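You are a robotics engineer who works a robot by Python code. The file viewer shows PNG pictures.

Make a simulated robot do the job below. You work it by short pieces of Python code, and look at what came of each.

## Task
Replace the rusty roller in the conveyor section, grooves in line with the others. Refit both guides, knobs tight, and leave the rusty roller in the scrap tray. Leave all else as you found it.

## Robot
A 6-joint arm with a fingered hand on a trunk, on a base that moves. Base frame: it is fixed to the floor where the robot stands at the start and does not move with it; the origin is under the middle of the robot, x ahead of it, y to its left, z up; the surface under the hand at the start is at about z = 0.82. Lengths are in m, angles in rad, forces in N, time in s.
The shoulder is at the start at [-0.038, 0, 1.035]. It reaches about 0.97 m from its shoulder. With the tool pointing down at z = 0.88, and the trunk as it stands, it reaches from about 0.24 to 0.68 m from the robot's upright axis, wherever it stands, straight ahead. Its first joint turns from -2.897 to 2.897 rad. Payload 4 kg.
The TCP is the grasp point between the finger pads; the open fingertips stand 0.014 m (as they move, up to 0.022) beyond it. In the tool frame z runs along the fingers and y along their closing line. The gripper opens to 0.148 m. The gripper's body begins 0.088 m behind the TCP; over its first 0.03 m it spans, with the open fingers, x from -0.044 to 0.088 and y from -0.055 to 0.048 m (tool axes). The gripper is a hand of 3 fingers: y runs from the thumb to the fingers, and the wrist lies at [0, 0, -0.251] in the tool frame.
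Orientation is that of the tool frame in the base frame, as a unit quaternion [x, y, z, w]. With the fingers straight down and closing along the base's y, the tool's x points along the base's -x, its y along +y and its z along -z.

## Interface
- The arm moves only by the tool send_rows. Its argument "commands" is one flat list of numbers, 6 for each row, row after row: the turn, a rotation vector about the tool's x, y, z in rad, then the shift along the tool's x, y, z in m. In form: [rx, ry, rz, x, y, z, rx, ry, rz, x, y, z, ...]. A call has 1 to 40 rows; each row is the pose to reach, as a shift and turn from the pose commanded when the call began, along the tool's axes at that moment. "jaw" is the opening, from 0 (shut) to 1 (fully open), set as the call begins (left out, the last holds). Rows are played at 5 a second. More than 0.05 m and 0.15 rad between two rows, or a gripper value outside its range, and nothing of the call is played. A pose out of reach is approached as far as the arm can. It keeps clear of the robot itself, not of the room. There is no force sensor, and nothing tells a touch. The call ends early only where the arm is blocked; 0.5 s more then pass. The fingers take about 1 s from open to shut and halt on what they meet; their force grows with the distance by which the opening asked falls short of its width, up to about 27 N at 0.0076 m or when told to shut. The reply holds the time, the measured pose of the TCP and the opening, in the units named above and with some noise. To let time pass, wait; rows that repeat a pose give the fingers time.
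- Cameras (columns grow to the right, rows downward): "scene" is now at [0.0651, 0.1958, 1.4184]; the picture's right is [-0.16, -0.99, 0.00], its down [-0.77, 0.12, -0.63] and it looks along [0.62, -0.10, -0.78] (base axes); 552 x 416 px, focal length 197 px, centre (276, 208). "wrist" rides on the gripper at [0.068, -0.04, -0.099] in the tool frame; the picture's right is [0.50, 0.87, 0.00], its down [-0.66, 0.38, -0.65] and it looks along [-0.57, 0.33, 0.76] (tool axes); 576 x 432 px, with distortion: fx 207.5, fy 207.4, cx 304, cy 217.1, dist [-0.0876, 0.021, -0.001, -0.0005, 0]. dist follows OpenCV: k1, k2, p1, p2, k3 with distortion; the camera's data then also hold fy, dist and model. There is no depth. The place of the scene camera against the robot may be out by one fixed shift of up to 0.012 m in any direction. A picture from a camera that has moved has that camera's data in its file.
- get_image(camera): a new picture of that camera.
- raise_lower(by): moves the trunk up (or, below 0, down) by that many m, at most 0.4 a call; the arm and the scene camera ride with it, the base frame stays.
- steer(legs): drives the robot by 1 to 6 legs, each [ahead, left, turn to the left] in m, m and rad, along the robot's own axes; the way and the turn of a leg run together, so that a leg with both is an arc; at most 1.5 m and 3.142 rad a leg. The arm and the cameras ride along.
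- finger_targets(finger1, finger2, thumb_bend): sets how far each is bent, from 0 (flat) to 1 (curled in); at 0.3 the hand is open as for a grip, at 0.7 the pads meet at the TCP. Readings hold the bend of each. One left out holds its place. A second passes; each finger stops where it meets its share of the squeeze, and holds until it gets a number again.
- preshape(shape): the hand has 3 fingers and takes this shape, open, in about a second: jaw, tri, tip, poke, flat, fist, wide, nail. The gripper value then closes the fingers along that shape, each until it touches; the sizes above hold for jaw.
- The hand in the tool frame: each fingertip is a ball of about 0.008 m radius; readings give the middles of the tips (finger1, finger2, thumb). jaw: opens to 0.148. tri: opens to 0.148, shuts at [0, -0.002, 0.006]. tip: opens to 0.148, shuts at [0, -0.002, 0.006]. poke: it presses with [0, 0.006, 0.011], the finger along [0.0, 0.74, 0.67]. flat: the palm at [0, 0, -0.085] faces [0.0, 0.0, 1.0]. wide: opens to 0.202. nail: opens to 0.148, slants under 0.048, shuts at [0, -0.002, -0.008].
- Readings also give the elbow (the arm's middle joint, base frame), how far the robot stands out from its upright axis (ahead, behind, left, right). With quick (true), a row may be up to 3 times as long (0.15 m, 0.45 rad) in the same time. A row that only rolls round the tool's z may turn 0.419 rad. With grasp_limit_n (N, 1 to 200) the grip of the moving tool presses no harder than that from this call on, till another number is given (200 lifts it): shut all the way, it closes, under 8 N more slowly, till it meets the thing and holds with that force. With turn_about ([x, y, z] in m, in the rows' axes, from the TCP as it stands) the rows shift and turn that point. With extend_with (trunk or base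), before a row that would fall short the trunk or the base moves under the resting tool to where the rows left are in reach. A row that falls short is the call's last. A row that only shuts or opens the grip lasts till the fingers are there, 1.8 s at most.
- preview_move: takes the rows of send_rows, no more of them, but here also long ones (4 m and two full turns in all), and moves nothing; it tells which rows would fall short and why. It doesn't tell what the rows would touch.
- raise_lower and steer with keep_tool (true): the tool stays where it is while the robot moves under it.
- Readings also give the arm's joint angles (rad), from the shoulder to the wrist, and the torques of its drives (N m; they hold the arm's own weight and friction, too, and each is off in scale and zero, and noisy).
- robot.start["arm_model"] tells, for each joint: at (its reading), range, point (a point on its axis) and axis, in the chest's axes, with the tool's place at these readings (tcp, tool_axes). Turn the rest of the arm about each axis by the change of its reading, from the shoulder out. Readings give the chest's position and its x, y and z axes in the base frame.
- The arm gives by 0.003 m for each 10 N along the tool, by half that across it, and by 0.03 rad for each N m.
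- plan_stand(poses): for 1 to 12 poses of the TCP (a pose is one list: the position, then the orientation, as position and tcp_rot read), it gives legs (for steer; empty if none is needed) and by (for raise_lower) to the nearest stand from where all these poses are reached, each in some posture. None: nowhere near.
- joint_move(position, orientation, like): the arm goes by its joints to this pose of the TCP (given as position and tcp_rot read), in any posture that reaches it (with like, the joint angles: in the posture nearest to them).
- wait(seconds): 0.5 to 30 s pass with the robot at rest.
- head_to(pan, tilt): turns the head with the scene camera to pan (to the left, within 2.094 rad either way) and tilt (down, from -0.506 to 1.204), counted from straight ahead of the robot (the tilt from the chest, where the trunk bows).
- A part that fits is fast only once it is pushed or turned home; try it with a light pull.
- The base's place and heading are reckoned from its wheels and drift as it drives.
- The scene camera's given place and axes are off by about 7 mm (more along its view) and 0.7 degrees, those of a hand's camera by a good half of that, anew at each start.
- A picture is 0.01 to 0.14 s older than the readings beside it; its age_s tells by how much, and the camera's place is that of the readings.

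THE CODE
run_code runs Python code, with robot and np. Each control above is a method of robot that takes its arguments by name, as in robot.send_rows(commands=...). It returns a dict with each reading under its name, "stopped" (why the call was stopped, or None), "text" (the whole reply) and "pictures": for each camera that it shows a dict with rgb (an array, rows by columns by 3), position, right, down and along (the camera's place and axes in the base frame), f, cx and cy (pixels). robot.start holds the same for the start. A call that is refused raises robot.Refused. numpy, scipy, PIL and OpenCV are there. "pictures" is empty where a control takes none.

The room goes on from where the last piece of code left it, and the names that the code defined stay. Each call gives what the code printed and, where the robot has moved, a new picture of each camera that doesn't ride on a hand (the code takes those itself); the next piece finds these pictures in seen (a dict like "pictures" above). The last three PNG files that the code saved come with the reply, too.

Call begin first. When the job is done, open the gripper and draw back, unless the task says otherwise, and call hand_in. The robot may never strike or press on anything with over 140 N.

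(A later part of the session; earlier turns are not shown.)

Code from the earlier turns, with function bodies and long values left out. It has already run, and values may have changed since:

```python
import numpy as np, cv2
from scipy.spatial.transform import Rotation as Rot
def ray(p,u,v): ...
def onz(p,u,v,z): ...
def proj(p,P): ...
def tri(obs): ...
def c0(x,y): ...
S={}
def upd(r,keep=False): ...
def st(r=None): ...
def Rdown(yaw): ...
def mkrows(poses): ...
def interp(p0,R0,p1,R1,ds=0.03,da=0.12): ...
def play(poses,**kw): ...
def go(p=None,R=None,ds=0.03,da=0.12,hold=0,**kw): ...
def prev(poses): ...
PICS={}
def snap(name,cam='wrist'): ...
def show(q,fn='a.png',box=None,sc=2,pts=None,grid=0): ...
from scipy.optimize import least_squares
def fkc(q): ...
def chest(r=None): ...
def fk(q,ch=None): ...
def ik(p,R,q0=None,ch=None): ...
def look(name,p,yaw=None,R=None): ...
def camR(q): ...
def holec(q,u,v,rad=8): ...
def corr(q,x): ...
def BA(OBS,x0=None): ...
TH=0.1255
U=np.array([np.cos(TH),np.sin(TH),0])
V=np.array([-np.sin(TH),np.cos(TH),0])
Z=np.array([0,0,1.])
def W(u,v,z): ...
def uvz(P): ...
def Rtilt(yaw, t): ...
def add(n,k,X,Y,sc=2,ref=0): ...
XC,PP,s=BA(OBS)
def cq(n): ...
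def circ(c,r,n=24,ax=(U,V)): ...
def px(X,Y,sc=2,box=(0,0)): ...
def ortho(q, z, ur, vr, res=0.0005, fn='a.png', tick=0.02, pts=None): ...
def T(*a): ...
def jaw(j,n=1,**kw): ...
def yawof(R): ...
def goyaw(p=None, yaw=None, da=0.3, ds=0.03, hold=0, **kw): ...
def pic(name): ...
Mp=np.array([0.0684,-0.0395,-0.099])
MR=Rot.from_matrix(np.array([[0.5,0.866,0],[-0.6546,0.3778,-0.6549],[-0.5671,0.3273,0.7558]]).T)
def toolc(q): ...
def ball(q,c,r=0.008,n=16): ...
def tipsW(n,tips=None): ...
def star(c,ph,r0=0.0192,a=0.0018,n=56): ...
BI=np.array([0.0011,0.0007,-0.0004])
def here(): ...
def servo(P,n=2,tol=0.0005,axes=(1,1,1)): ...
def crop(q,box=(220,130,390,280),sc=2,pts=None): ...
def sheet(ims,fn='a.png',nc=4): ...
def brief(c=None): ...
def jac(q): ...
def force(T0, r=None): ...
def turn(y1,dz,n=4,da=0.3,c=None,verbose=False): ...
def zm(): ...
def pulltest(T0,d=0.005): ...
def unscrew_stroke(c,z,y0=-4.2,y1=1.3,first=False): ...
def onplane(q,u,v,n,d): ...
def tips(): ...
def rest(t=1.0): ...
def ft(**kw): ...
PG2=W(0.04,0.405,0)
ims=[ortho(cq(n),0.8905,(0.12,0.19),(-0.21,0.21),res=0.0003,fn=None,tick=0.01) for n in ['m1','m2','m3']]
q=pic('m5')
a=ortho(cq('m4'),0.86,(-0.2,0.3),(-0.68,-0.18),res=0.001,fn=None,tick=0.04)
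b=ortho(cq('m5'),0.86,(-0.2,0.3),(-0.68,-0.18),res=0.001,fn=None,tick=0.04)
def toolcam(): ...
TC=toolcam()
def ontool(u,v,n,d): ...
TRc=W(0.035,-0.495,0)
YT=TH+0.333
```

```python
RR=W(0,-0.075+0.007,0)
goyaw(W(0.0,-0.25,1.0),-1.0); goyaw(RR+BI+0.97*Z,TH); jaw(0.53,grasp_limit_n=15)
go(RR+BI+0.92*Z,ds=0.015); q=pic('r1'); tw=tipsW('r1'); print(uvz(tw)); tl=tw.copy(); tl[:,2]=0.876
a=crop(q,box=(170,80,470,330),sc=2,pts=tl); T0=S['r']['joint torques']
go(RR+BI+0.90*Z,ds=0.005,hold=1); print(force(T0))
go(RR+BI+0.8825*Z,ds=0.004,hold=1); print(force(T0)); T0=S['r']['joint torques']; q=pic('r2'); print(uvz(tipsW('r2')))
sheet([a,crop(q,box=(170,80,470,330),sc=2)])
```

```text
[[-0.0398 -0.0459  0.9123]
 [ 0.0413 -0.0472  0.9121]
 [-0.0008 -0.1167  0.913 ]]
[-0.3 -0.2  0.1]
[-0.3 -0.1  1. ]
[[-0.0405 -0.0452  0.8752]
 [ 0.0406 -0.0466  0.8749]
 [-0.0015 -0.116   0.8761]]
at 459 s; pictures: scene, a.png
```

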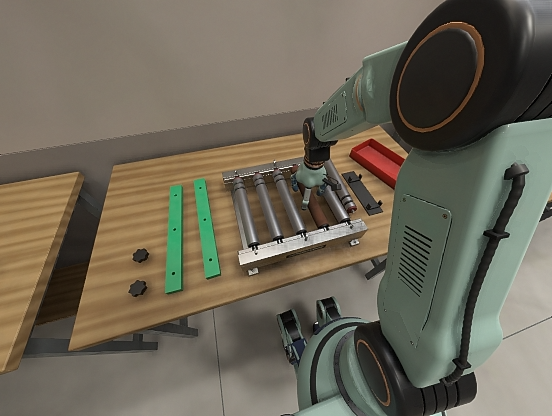

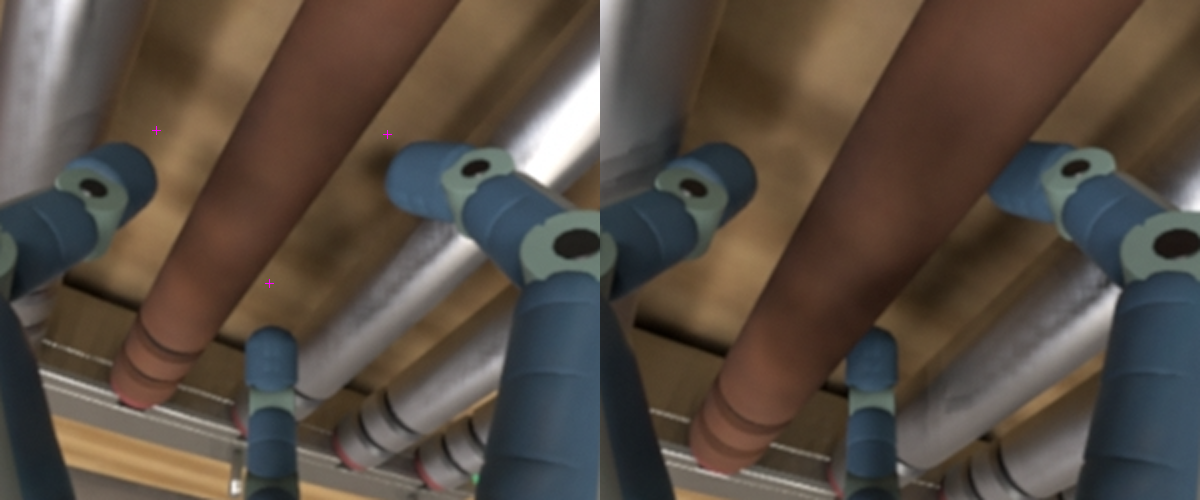

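```python
ft(finger1=0.55,finger2=0.55,thumb_bend=0.53); tips(); print(force(T0)); ft(finger1=0.565,finger2=0.565); tips(); print(force(T0))
ft(thumb_bend=0.66); rest(); tips(); print(force(T0))
ims=[crop(pic('r3'),box=(150,0,470,350),sc=1.3)]
for i,dz in enumerate([0.004,0.006,0.01]):
    go(S['p']+dz*Z,ds=0.003,hold=1); tips(); print(force(T0),uvz(S['pm']),uvz(S['p'])); ims.append(crop(pic('rl%d'%i),box=(150,0,470,350),sc=1.3))
    if abs(force(T0)[2])>15: break
rest(2); tips(); ims.append(crop(pic('rl9'),box=(150,0,470,350),sc=1.3))
sheet(ims,nc=3)
q=snap('s','scene'); show(q,'b.png',box=(250,140,380,260),sc=7)
```

```text
w 0.0487 bend [0.56, 0.56, 0.53] tips [[30.2, 17.7, 5.5], [-29.8, 17.8, 6.6], [-0.5, -39.6, 5.6]]
[ 0.4 -3.4 -0.1]
w 0.0484 bend [0.56, 0.56, 0.53] tips [[29.5, 16.9, 6.8], [-29.8, 17.8, 6.6], [-0.5, -39.6, 5.6]]
[-0.1 -4.4 -0.1]
w 0.0406 bend [0.56, 0.56, 0.62] tips [[29.3, 16.8, 5.5], [-28.8, 17.9, 5.9], [0.6, -29.3, 9.9]]
[-0.2 -2.   0.2]
w 0.0403 bend [0.56, 0.56, 0.63] tips [[29.5, 17.9, 4.9], [-28.8, 17.9, 5.9], [0.6, -29.3, 9.9]]
[ 0.9 -3.9  6.8] [ 0.0008 -0.0669  0.8837] [ 0.0012 -0.0674  0.8861]
w 0.0404 bend [0.56, 0.56, 0.62] tips [[29.5, 17.9, 4.9], [-28.8, 17.9, 5.9], [0.6, -29.3, 9.9]]
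[ 0.4 -3.   6.7] [ 0.0012 -0.0676  0.8905] [ 0.0012 -0.0674  0.8921]
w 0.0404 bend [0.56, 0.56, 0.62] tips [[29.6, 17.0, 5.4], [-28.6, 17.1, 4.2], [-1.0, -30.8, 10.1]]
[-0.1 -0.2  4.6] [ 0.0017 -0.0695  0.9033] [ 0.0012 -0.0674  0.9021]
w 0.0404 bend [0.56, 0.56, 0.62] tips [[29.6, 17.0, 5.4], [-28.6, 17.1, 4.2], [-1.0, -30.8, 10.1]]
at 471 s; pictures: scene, a.png, b.png
```

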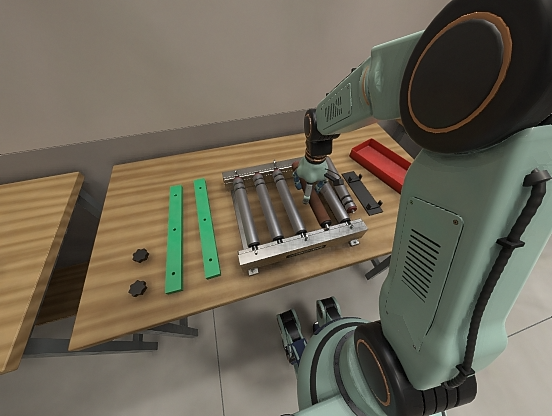

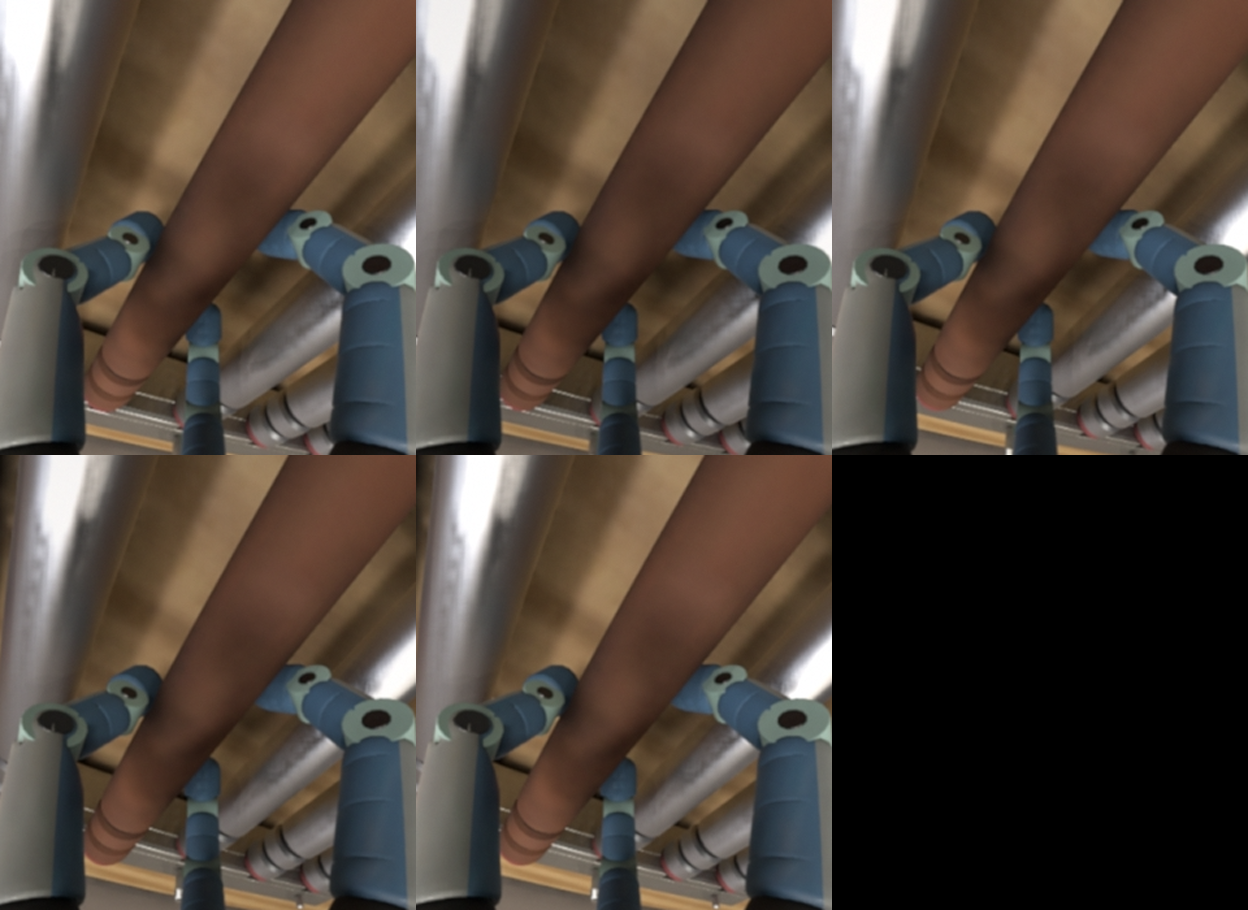

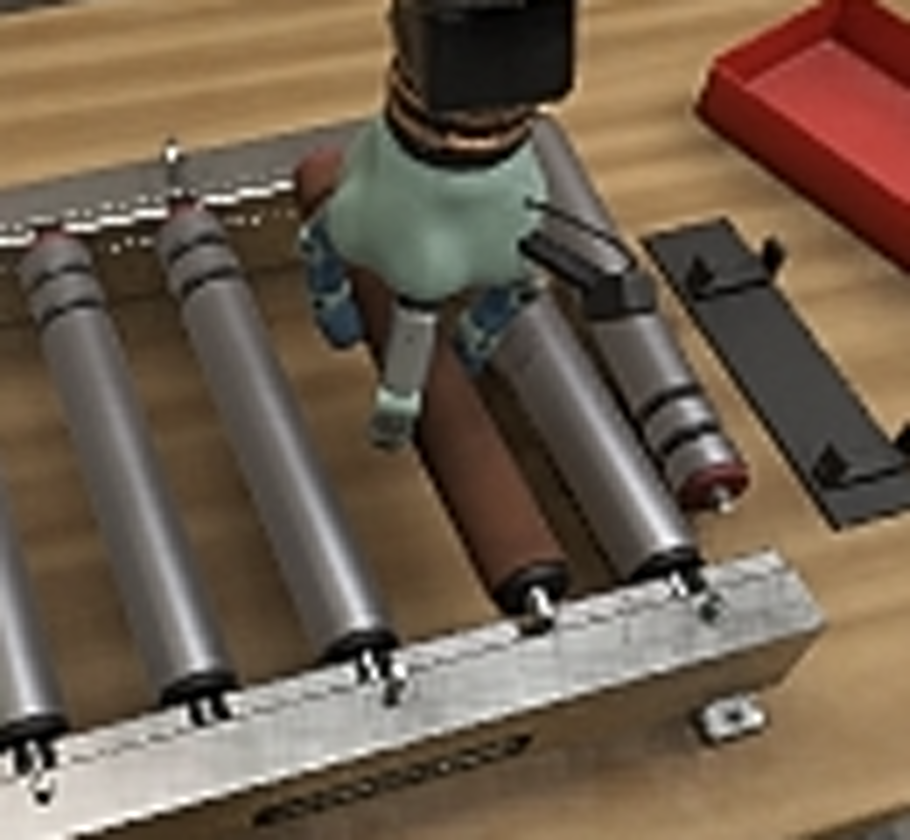

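```python
go(RR+0.96*Z,ds=0.01); tips()
goyaw(W(0.01,-0.25,0.96),TH+0.1,ds=0.02,da=0.08)
TRc=W(0.040,-0.488,0)
goyaw(TRc+0.95*Z,YT,ds=0.02,da=0.08); go(TRc+0.905*Z,ds=0.01); tips(); st()
q=pic('tr1'); show(q,'a.png',sc=1.5)
upd(robot.head_to(pan=-0.7,tilt=0.8),keep=True); q=snap('s','scene'); show(q,'b.png',box=(170,100,420,290),sc=4)
```

```text
w 0.0406 bend [0.56, 0.56, 0.62] tips [[29.6, 17.0, 5.4], [-28.6, 17.1, 4.2], [-1.0, -30.8, 10.1]]
w 0.0404 bend [0.56, 0.56, 0.62] tips [[29.6, 17.0, 5.4], [-28.6, 17.1, 4.2], [-1.0, -30.8, 10.1]]
t 479.8 stop None pos [0.6153, -0.342, 0.9052] q [-0.228, 0.974, -0.001, -0.002] w 0.0404 bend [0.56, 0.56, 0.62] 
  J [0.773, 0.857, 0.0, 0.836, 0.131, 1.318, -2.702] T [3.01, -27.38, 0.08, -9.98, -0.12, 0.08, 0.05] base [0.1047, 0.0558, 0.12] trunk [-0.185, 0.131]
at 482 s; pictures: scene, a.png, b.png
```

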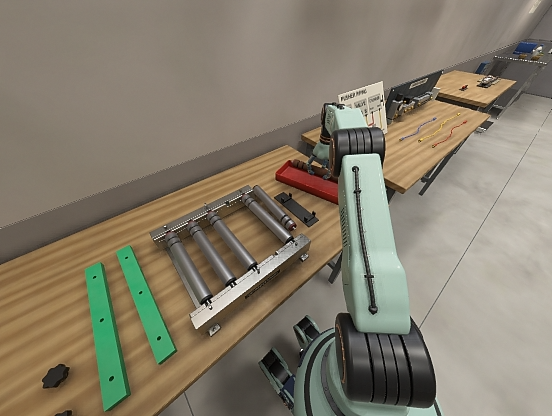

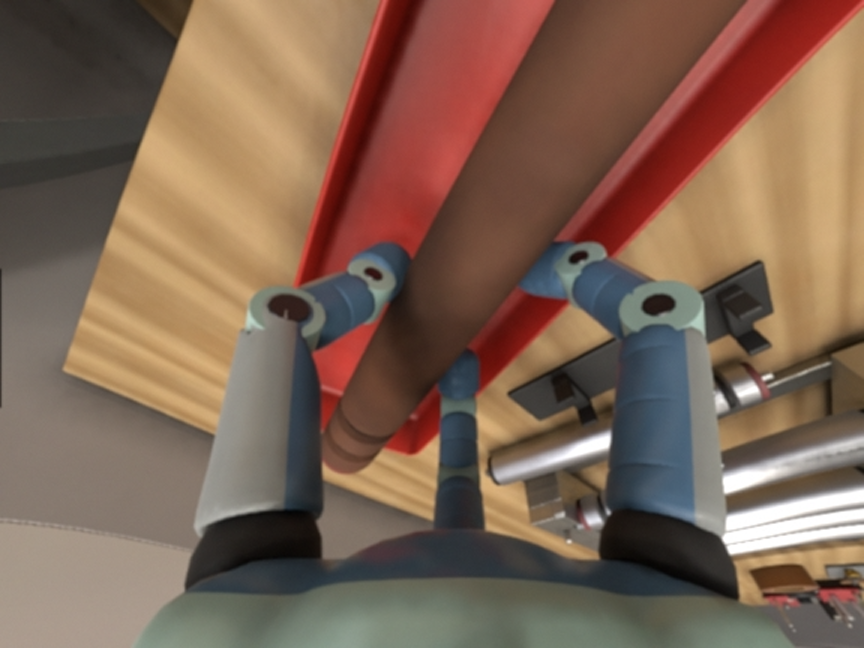

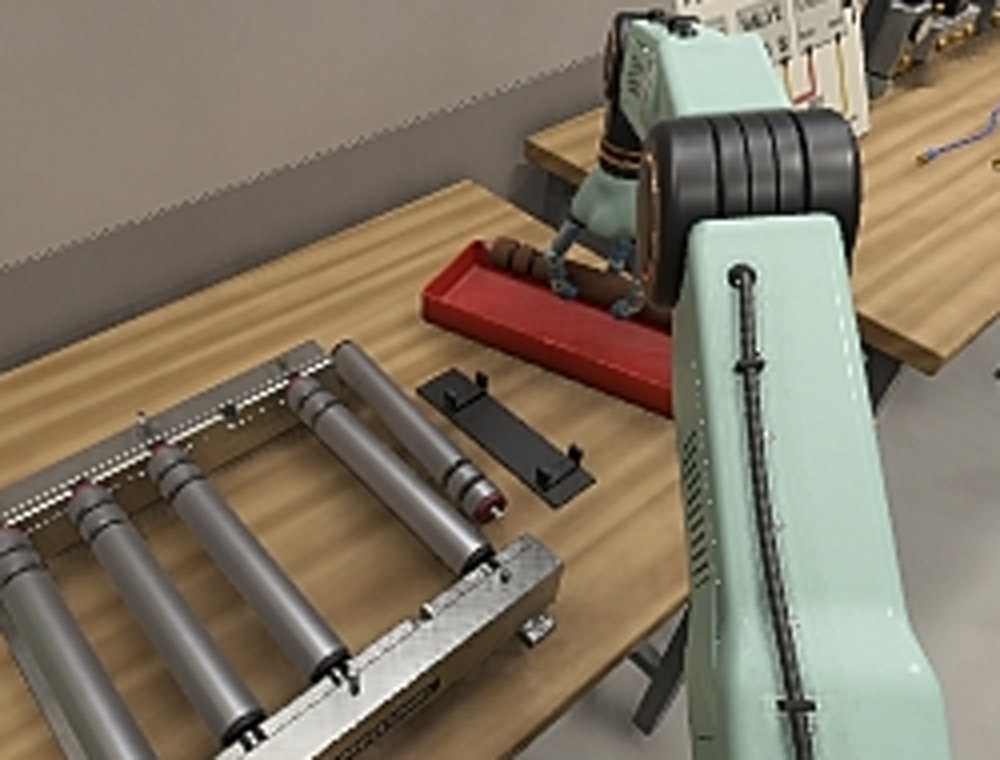

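```python
T0=S['r']['joint torques']
go(TRc+0.87*Z,ds=0.006,hold=1); print(force(T0))
go(TRc+0.853*Z,ds=0.005,hold=1); print(force(T0)); T0=S['r']['joint torques']
for z in [0.849,0.846,0.844,0.842,0.840,0.838,0.8365]:
    go(TRc+z*Z,hold=1); F=force(T0); print(z,round(zm(),4),F)
    if F[2]<-5: break
tips(); q=pic('tr2'); show(q,'a.png',sc=1.5)
```

```text
[ 0.4 -0.  -0.3]
[ 0.3  0.1 -0.4]
0.849 0.8484 [-0.6 -0.2  0.7]
0.846 0.8472 [-0.1 -0.3 -0. ]
0.844 0.8459 [ 0.5 -0.6 -1.6]
0.842 0.8455 [ 0.3 -0.6 -5.4]
w 0.0403 bend [0.57, 0.56, 0.62] tips [[29.0, 16.1, 5.4], [-28.6, 17.1, 4.2], [-1.0, -30.8, 10.1]]
at 487 s; pictures: scene, a.png
```

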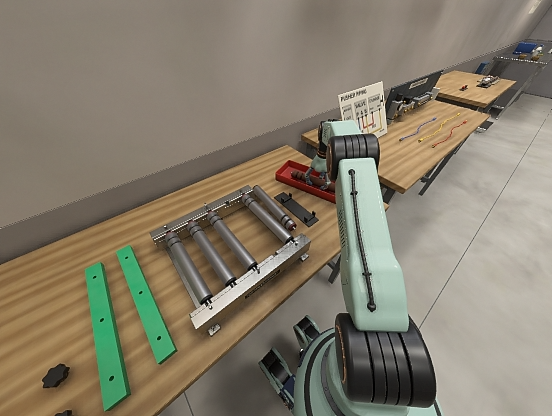

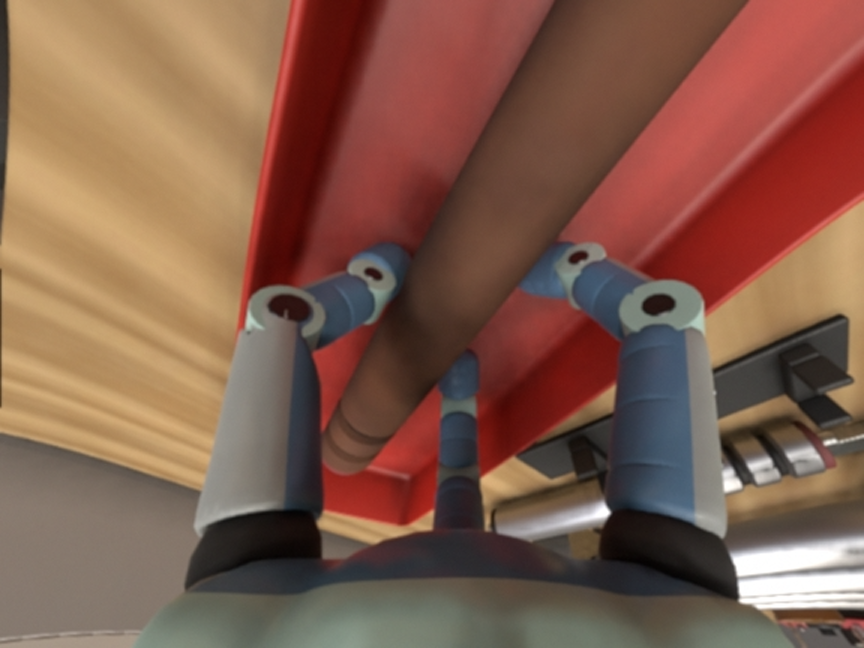

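```python
ft(thumb_bend=0.585); go(TRc+0.8445*Z,hold=1); ft(thumb_bend=0.56); rest(); jaw(0.5,2); rest()
go(TRc+0.93*Z,ds=0.012); q=pic('tr3'); show(q,'a.png',sc=1.3)
goyaw(W(0.03,-0.40,0.98)); goyaw(W(0.06,-0.27,0.98),TH-0.085); jaw(1.0)
q=pic('x1')
goyaw(W(0.06,-0.25,0.98),-1.0); q=pic('x2')
goyaw(W(0.06,-0.25,0.98),-1.97); q=pic('x3')
goyaw(W(0.12,-0.235,0.98),TH-0.085-np.pi); q=pic('x4'); show(q,'c.png',sc=2,grid=40)
ims=[ortho(cq(n),0.8375,(-0.12,0.24),(-0.35,-0.15),res=0.0005,fn=None,tick=0.02) for n in ['x1','x2','x3','x4']]
sheet(ims,'b.png',nc=4)
```

```text
at 507 s; pictures: scene, a.png, c.png, b.png
```

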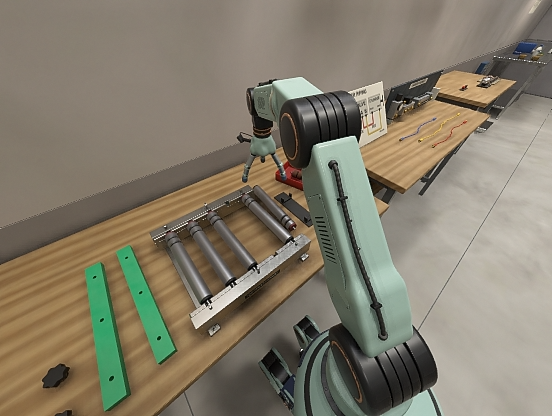

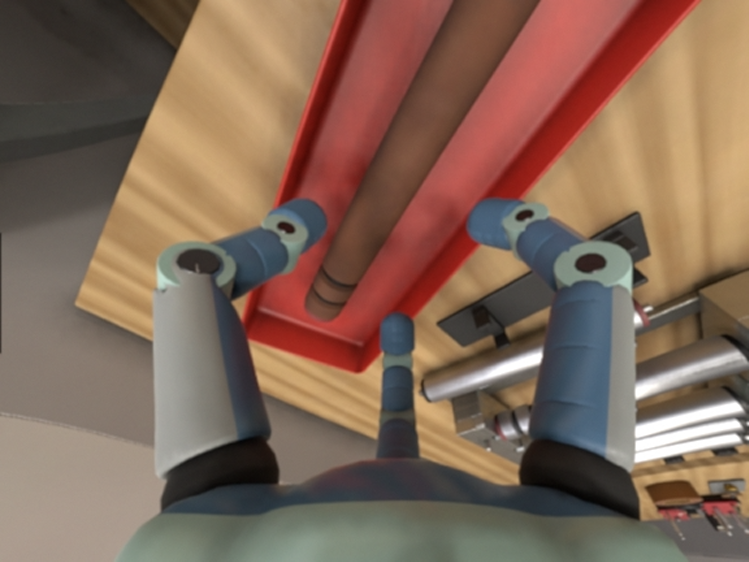

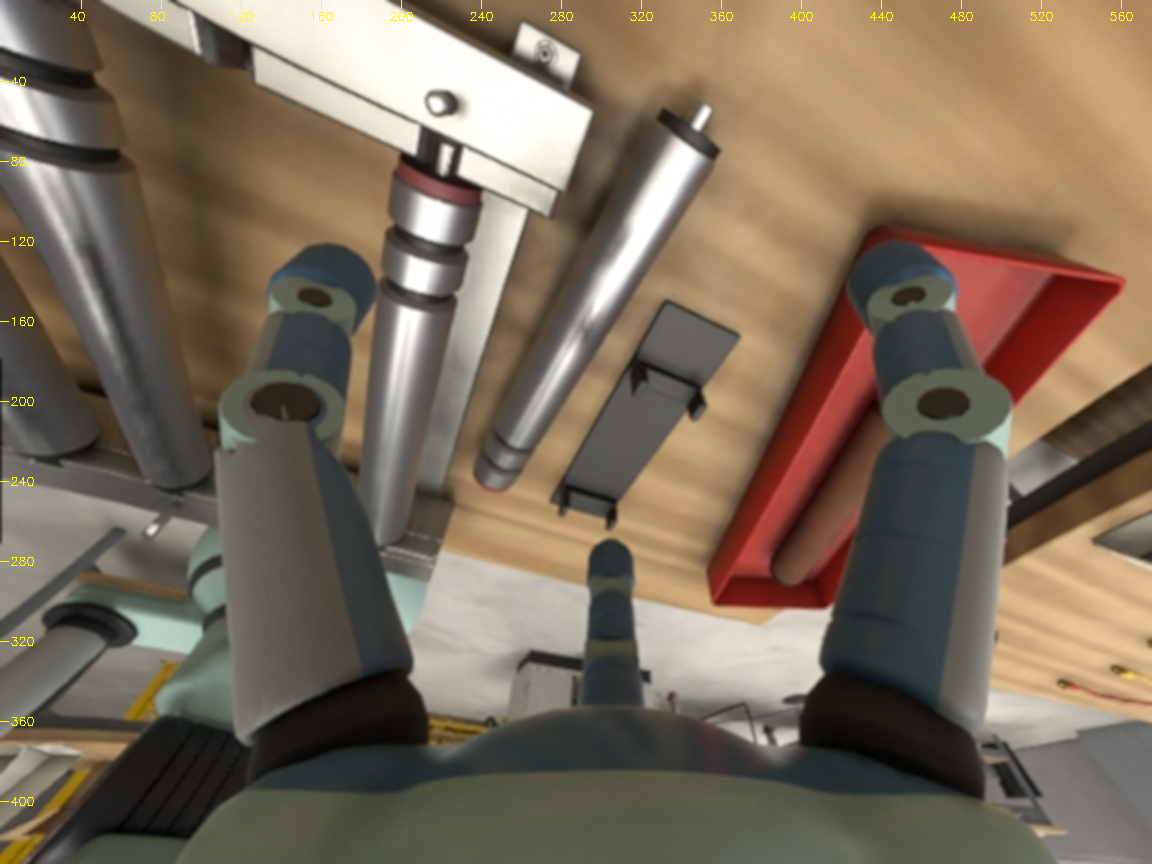

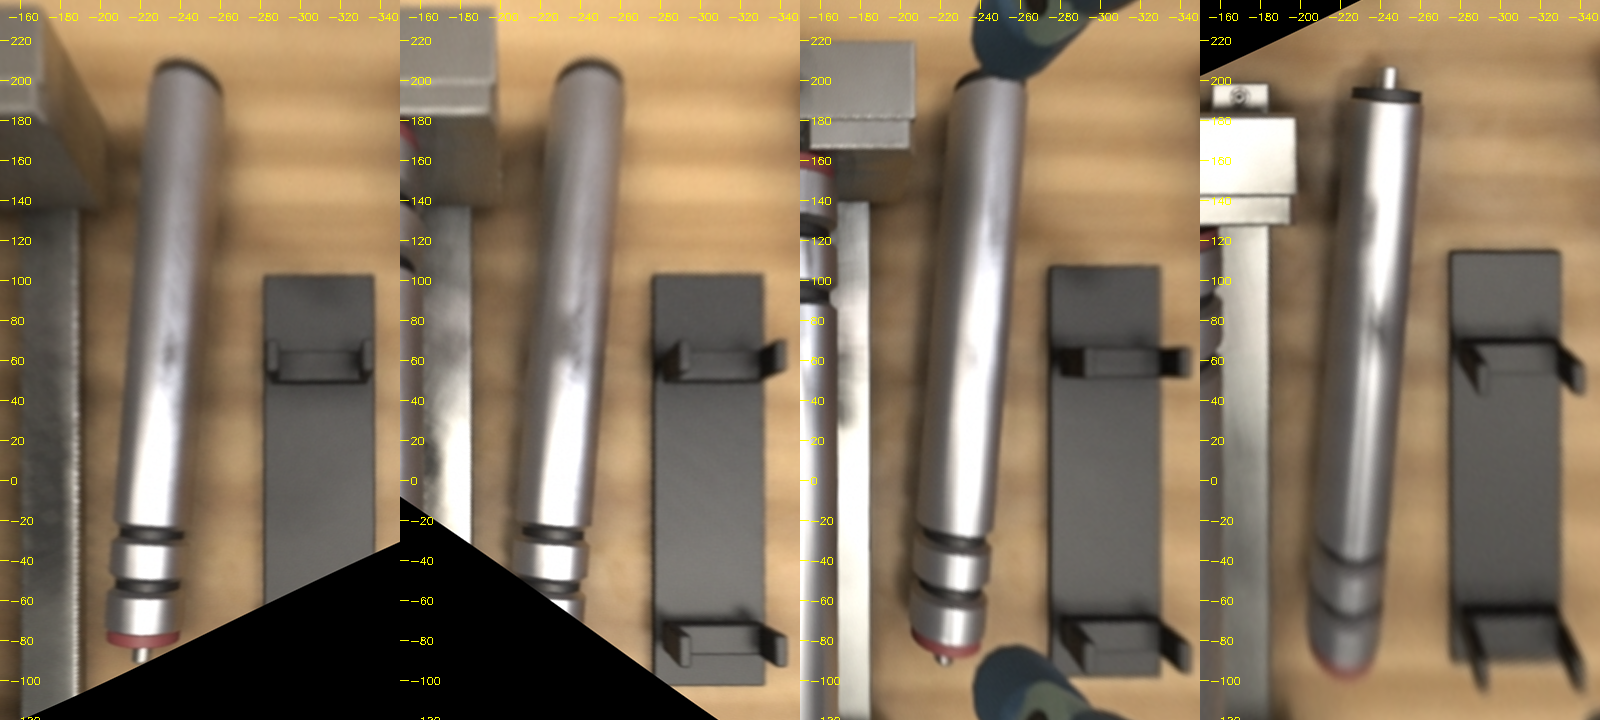

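```python
YN=TH-0.084
un=Rot.from_euler('z',YN).apply([1,0,0]); vn=Rot.from_euler('z',YN).apply([0,1,0])
NR=W(0.058,-0.233,0)+0.008*vn
goyaw(NR+BI+0.97*Z,YN); jaw(0.5); ft(finger1=0.5,finger2=0.5,thumb_bend=0.535); tips()
go(NR+BI+0.91*Z,ds=0.012,hold=1); q=pic('y0'); print(uvz(tipsW('y0')),uvz(S['pm']),uvz(NR))
go(NR+BI+0.875*Z,ds=0.008,hold=1); q=pic('y1'); tw=tipsW('y1'); print(uvz(tw),uvz(S['pm'])); tl=tw.copy(); tl[:,2]=0.836
show(q,'a.png',box=(120,30,480,350),sc=3,pts=np.vstack([ball(q,t,0.0085) for t in tl]))
```

```text
w 0.0585 bend [0.5, 0.5, 0.53] tips [[39.1, 21.5, 5.6], [-38.8, 22.9, 6.1], [0.6, -39.9, 5.7]]
[[ 0.0201 -0.2008  0.9043]
 [ 0.0978 -0.2064  0.9038]
 [ 0.0529 -0.2654  0.9046]] [ 0.0585 -0.2264  0.9089] [ 0.0587 -0.225   0.    ]
[[ 0.0199 -0.2016  0.8693]
 [ 0.0976 -0.207   0.8688]
 [ 0.0529 -0.2661  0.8695]] [ 0.0588 -0.225   0.8742]
at 519 s; pictures: scene, a.png
```

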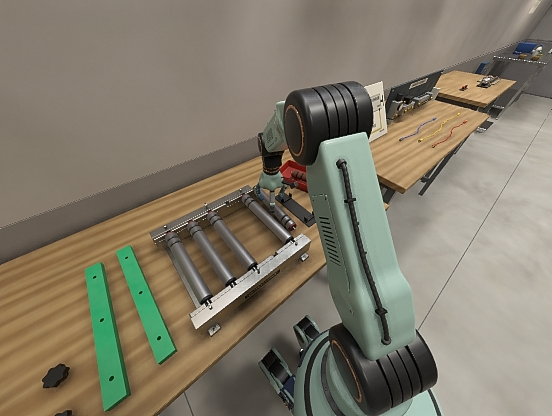

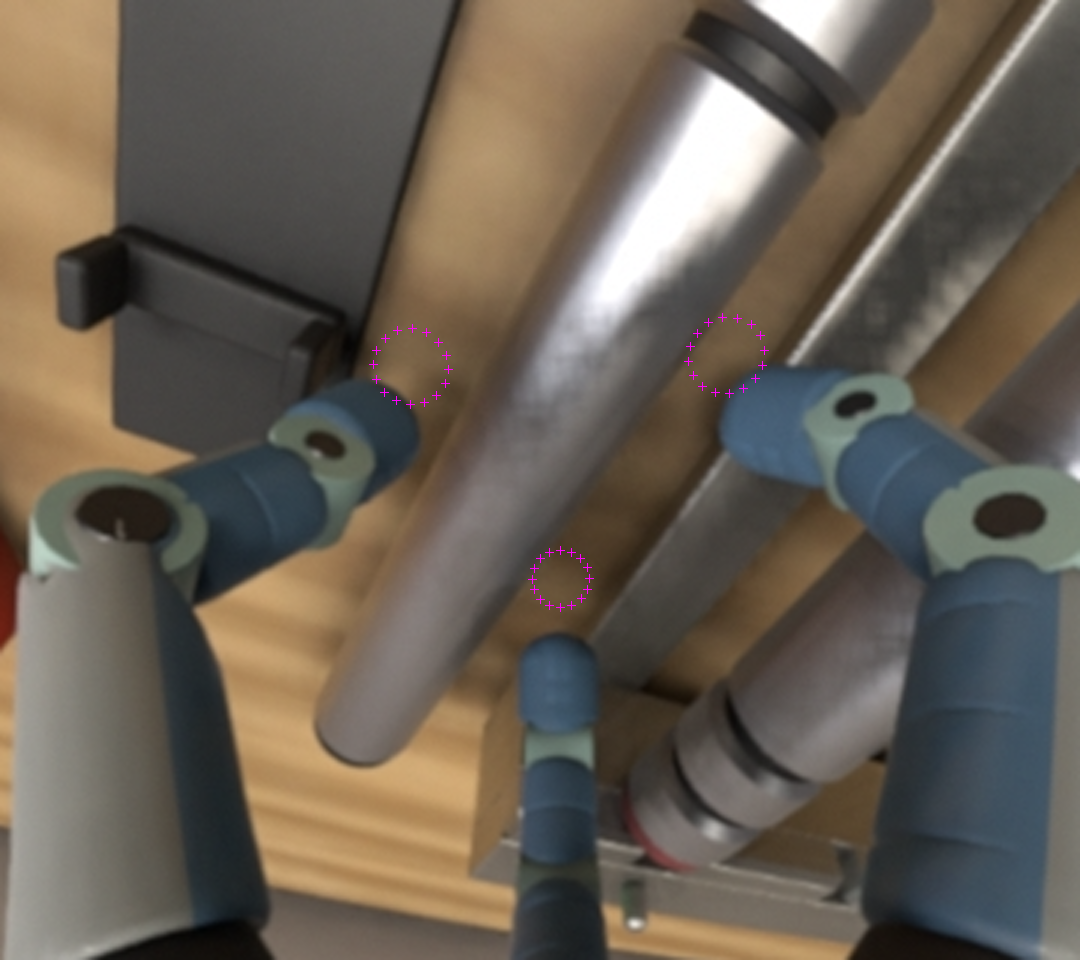

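```python
T0=S['r']['joint torques']
for z in [0.86,0.85,0.841]:
    go(NR+BI+z*Z,ds=0.004,hold=1); F=force(T0); print(z,F,uvz(S['pm']))
    if np.linalg.norm(F)>4: break
else:
    ims=[crop(pic('y2'),box=(150,0,470,350),sc=1.3)]; T0=S['r']['joint torques']
    ft(finger1=0.54,finger2=0.54,thumb_bend=0.555); tips(); ft(finger1=0.565,finger2=0.565); tips(); print(force(T0))
    ft(thumb_bend=0.66); rest(); tips(); print(force(T0)); ims.append(crop(pic('y3'),box=(150,0,470,350),sc=1.3))
    for i,dz in enumerate([0.005,0.015]):
        go(S['p']+dz*Z,ds=0.003,hold=1); tips(); print(force(T0),uvz(S['pm']),uvz(S['p'])); ims.append(crop(pic('yl%d'%i),box=(150,0,470,350),sc=1.3))
    sheet(ims,nc=4)
```

```text
0.86 [0.  0.2 0.7] [ 0.0596 -0.2264  0.8598]
0.85 [ 0.2  0.2 -0.5] [ 0.0594 -0.2253  0.8492]
0.841 [0.2 0.3 0.6] [ 0.0589 -0.2276  0.8408]
w 0.0491 bend [0.54, 0.54, 0.55] tips [[33.0, 19.3, 5.8], [-33.2, 19.1, 5.9], [0.8, -35.6, 6.0]]
w 0.0453 bend [0.56, 0.56, 0.55] tips [[29.6, 16.9, 5.7], [-29.9, 17.0, 6.2], [0.8, -35.6, 6.0]]
[-0.4 -0.1 -0.2]
w 0.0413 bend [0.56, 0.56, 0.63] tips [[30.1, 17.2, 5.6], [-28.6, 16.9, 5.6], [0.6, -31.3, 10.5]]
[-0.6 -0.9 -0.3]
w 0.0415 bend [0.56, 0.56, 0.63] tips [[30.1, 17.2, 5.6], [-28.6, 16.9, 5.6], [0.6, -31.3, 10.5]]
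[ 0.1 -0.1  4.9] [ 0.0602 -0.2258  0.8441] [ 0.0599 -0.2245  0.8456]
w 0.0415 bend [0.56, 0.56, 0.63] tips [[30.1, 17.2, 5.6], [-28.6, 16.9, 5.6], [0.6, -31.3, 10.5]]
[-0.4 -0.   5.1] [ 0.0599 -0.2254  0.8615] [ 0.0599 -0.2245  0.8606]
at 530 s; pictures: scene, a.png
```

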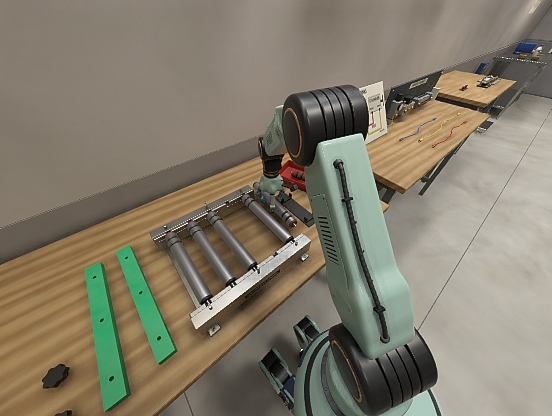

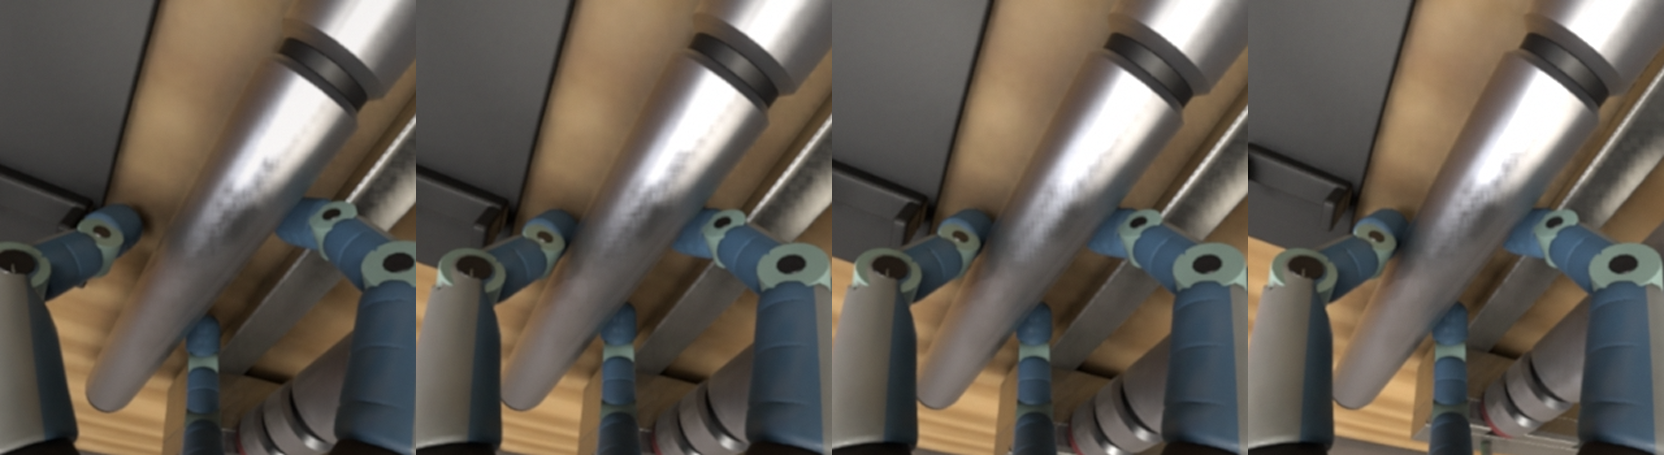

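```python
go(NR+BI+0.93*Z,ds=0.008); go(NR+BI+0.98*Z,ds=0.012)
goyaw(W(0.03,-0.12,0.985),YN,ds=0.02)
YP=TH-np.pi
goyaw(yaw=YP,da=0.1); tips()
RP=W(0,-0.075-0.0085,0)
goyaw(RP+BI+0.97*Z,ds=0.015); go(RP+BI+0.93*Z,ds=0.008,hold=1); tips(); st()
upd(robot.head_to(pan=-0.35,tilt=0.9),keep=True)
q=pic('z1'); show(q,'a.png',sc=2,grid=40)
q=snap('s','scene'); show(q,'b.png',box=(210,120,380,270),sc=6)
```

```text
w 0.0416 bend [0.56, 0.56, 0.63] tips [[29.7, 15.9, 5.9], [-29.8, 15.8, 5.6], [0.6, -31.3, 10.5]]
w 0.0417 bend [0.56, 0.56, 0.63] tips [[29.7, 15.9, 5.9], [-29.8, 15.8, 5.6], [0.6, -31.3, 10.5]]
t 545.8 stop None pos [0.5249, 0.0554, 0.9295] q [0.998, 0.064, 0.0, 0.003] w 0.0417 bend [0.56, 0.56, 0.63] 
  J [0.119, 0.185, 0.0, 1.888, 0.021, 0.885, 1.436] T [-0.33, -17.64, 0.15, -8.16, -0.04, 0.04, 0.04] base [0.1047, 0.0558, 0.12] trunk [-0.185, 0.131]
at 548 s; pictures: scene, a.png, b.png
```

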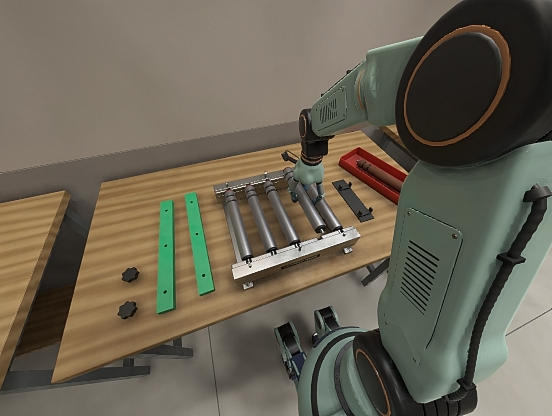

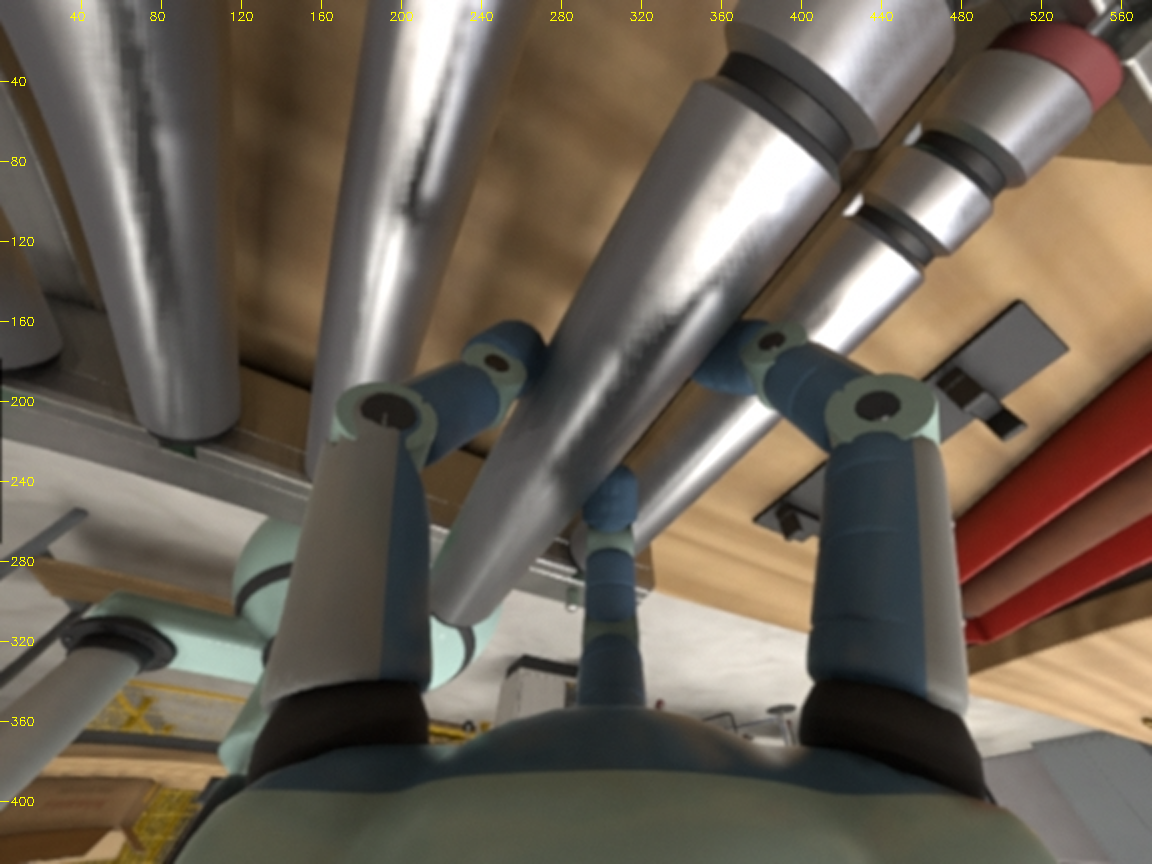

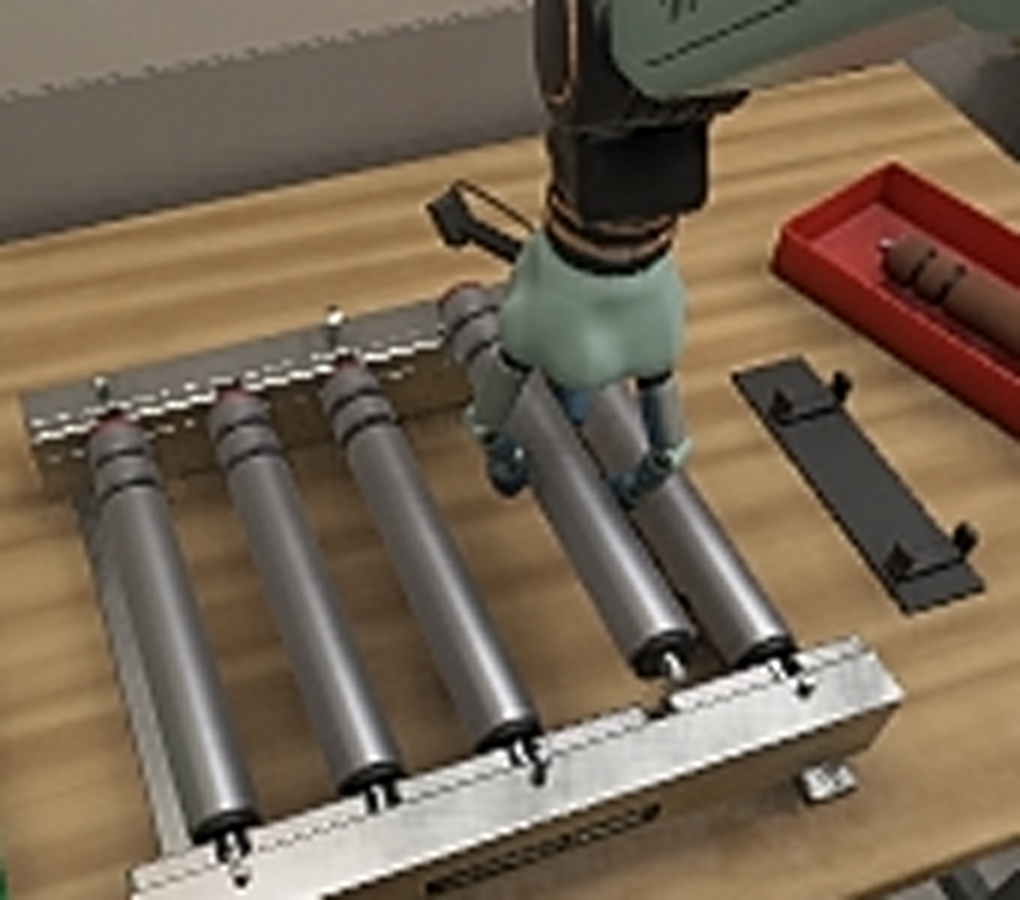

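```python
def cyl_hit(q,u,v,c,a,R):
    o,d=ray(q,u,v); w=o-c; dp=d-(d@a)*a; wp=w-(w@a)*a
    A=dp@dp;B=2*dp@wp;C=wp@wp-R*R; D=B*B-4*A*C
    t=(-B-np.sqrt(max(D,0)))/(2*A); return o+t*d
def sil(q,c,a,R,ss):
    out=[]
    for s in ss:
        P=c+s*a; w=q['position']-P; w=w-(w@a)*a; L=np.linalg.norm(w); e1=w/L; e2=np.cross(a,e1); cs=R/L; sn=np.sqrt(1-cs*cs)
        out+= [P+R*(cs*e1+sn*e2),P+R*(cs*e1-sn*e2)]
    return np.array(out)
def ring(q,c,a,R,s,n=24):
    e1=np.cross(a,Z);e1/=np.linalg.norm(e1);e2=np.cross(a,e1); P=circ(c+s*a,R,n,(e1,e2))
    return np.array([p for p in P if (p-(c+s*a))@(q['position']-p)>0])
def raydist(q,u,v,c,a):
    o,d=ray(q,u,v); n=np.cross(d,a); n/=np.linalg.norm(n); return abs((o-c)@n)
# neighbour rollers: radius and height from their outlines
pts=[('m2',[(559,20),(561,80),(671,20),(670,80)],-0.075),('n3',[(551,20),(569,300),(657,20),(648,300)],-0.075),('n2',[(720,308),(830,308),(720,378),(830,380)],-0.075),('n2',[(720,129),(1000,133),(720,224),(1000,236)],0.0),('z1',[(862,213),(925,278),(656,515)],-0.15)]
def f(x): return [raydist(cq(n),*px(*p),W(0,v,x[0]),U)-x[1] for n,ps,v in pts for p in ps]
s=least_squares(f,[0.88,0.018]); print(s.x,np.round(s.fun*1000,1)); ZR,RAD=s.x
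print('groove edge',uvz(cyl_hit(cq('m2'),*px(615,100),W(0,-0.075,ZR),U,RAD)),uvz(cyl_hit(cq('z1'),*px(897,243),W(0,-0.15,ZR),U,RAD)))
q=cq('z1'); pt,Rt=toolc(PICS['z1']); print('tool',uvz(pt),uvz(S['p']))
c=W(0,-0.075,0.9275)
P=np.vstack([sil(q,c,U,RAD,np.linspace(-0.133,0.08,14)),ring(q,c,U,RAD,0.082),ring(q,c,U,RAD,-0.133),sil(q,W(0,-0.15,ZR),U,RAD,np.linspace(-0.133,0.08,14)),ring(q,W(0,-0.15,ZR),U,RAD,0.082)])
show(q,'a.png',box=(190,0,520,330),sc=4,pts=P,grid=20)
```

```text
[0.8792 0.0174] [-0.3  0.2  0.9  1.7  1.2  1.  -0.1  1.5 -0.3  0.5  0.8  1.6 -0.5  1.3  0.1  1.3 -4.1  0.5 -7.4]
groove edge [ 0.0831 -0.0746  0.8966] [ 0.0807 -0.1421  0.8947]
tool [-0.0019 -0.0859  0.9296] [ 0.0012 -0.0829  0.9296]
at 548 s; pictures: a.png
```

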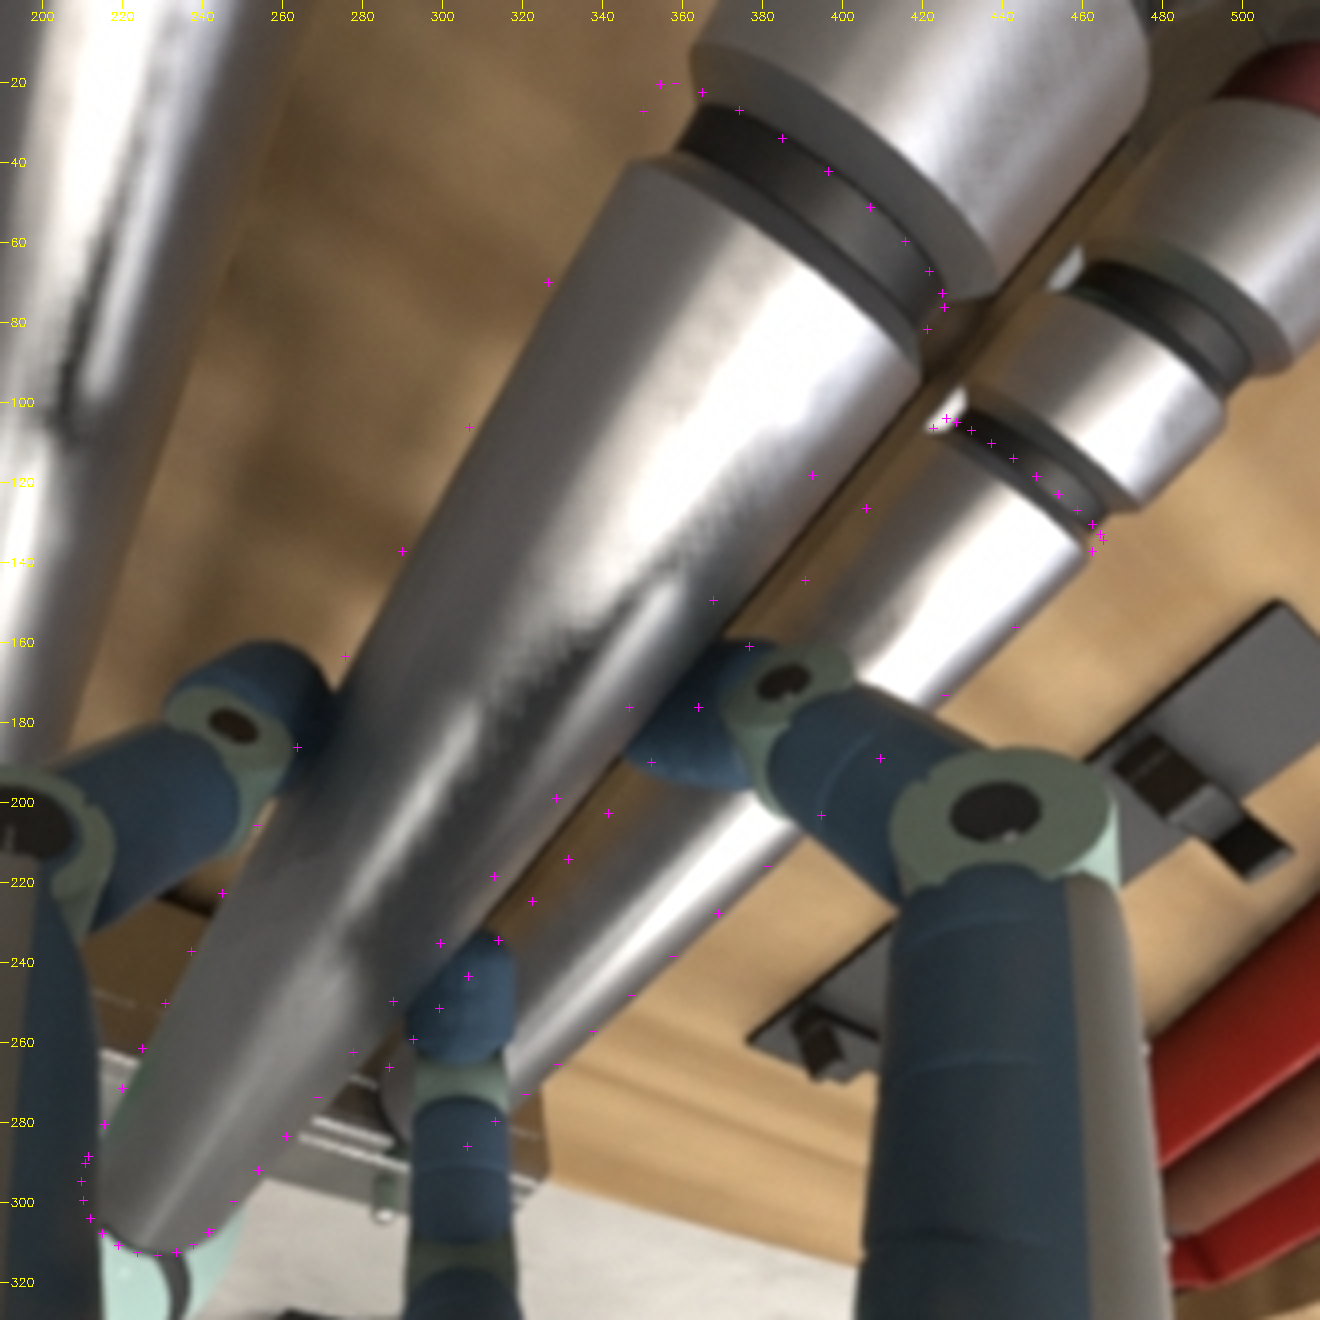

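```python
RAD=0.018
def zp(X,Y): return px(X,Y,4,(190,0))
edge=[(628,165),(335,700),(213,905),(100,1155),(920,378),(640,748),(480,925),(380,1045),(240,1195)]
def fitroller(q,edge,c0):
    def mk(x): a=U+x[2]*V+x[3]*Z; return c0+x[0]*V+x[1]*Z,a/np.linalg.norm(a)
    s=least_squares(lambda x:[raydist(q,u,v,*mk(x))-RAD for u,v in edge],np.zeros(4)); print('fit',s.x,np.round(s.fun*1000,1)); return mk(s.x)
c,a=fitroller(q,[zp(*e) for e in edge],W(0,-0.075,0.9275))
print('centre',uvz(c))
print('held groove',[round((cyl_hit(q,*zp(*p),c,a,RAD)-c)@a,4) for p in [(670,168),(740,203),(820,260),(895,330)]])
print('neighbour groove',[round(uvz(cyl_hit(q,*zp(*p),W(0,-0.15,0.8795),U,RAD))[0],4) for p in [(960,448),(1020,492),(1075,540)]])
print('held far end',round((cyl_hit(q,*zp(150,1251),c,a,RAD)-c)@a,4))
print('pin top',uvz(onz(q,*zp(383,1218),0.9036)))
for n in ['y2','y3','yl1','z1']:
    qq=cq(n); p,R=toolc(PICS[n])
ims=[show(cq(n),None,box=(320,0,480,130),sc=4,grid=10) for n in ['y2','yl1','z1']]; sheet(ims)
```

```text
fit [-0.0014  0.0022  0.0115  0.0523] [-0.5 -0.5  1.6 -0.7 -1.4  1.1  0.3  0.7 -1. ]
centre [ 0.     -0.0764  0.9297]
held groove [np.float64(0.0765), np.float64(0.0771), np.float64(0.0772), np.float64(0.0769)]
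neighbour groove [np.float64(0.079), np.float64(0.0789), np.float64(0.0788)]
held far end -0.1407
pin top [-0.1643 -0.1506  0.9036]
at 548 s; pictures: a.png
```

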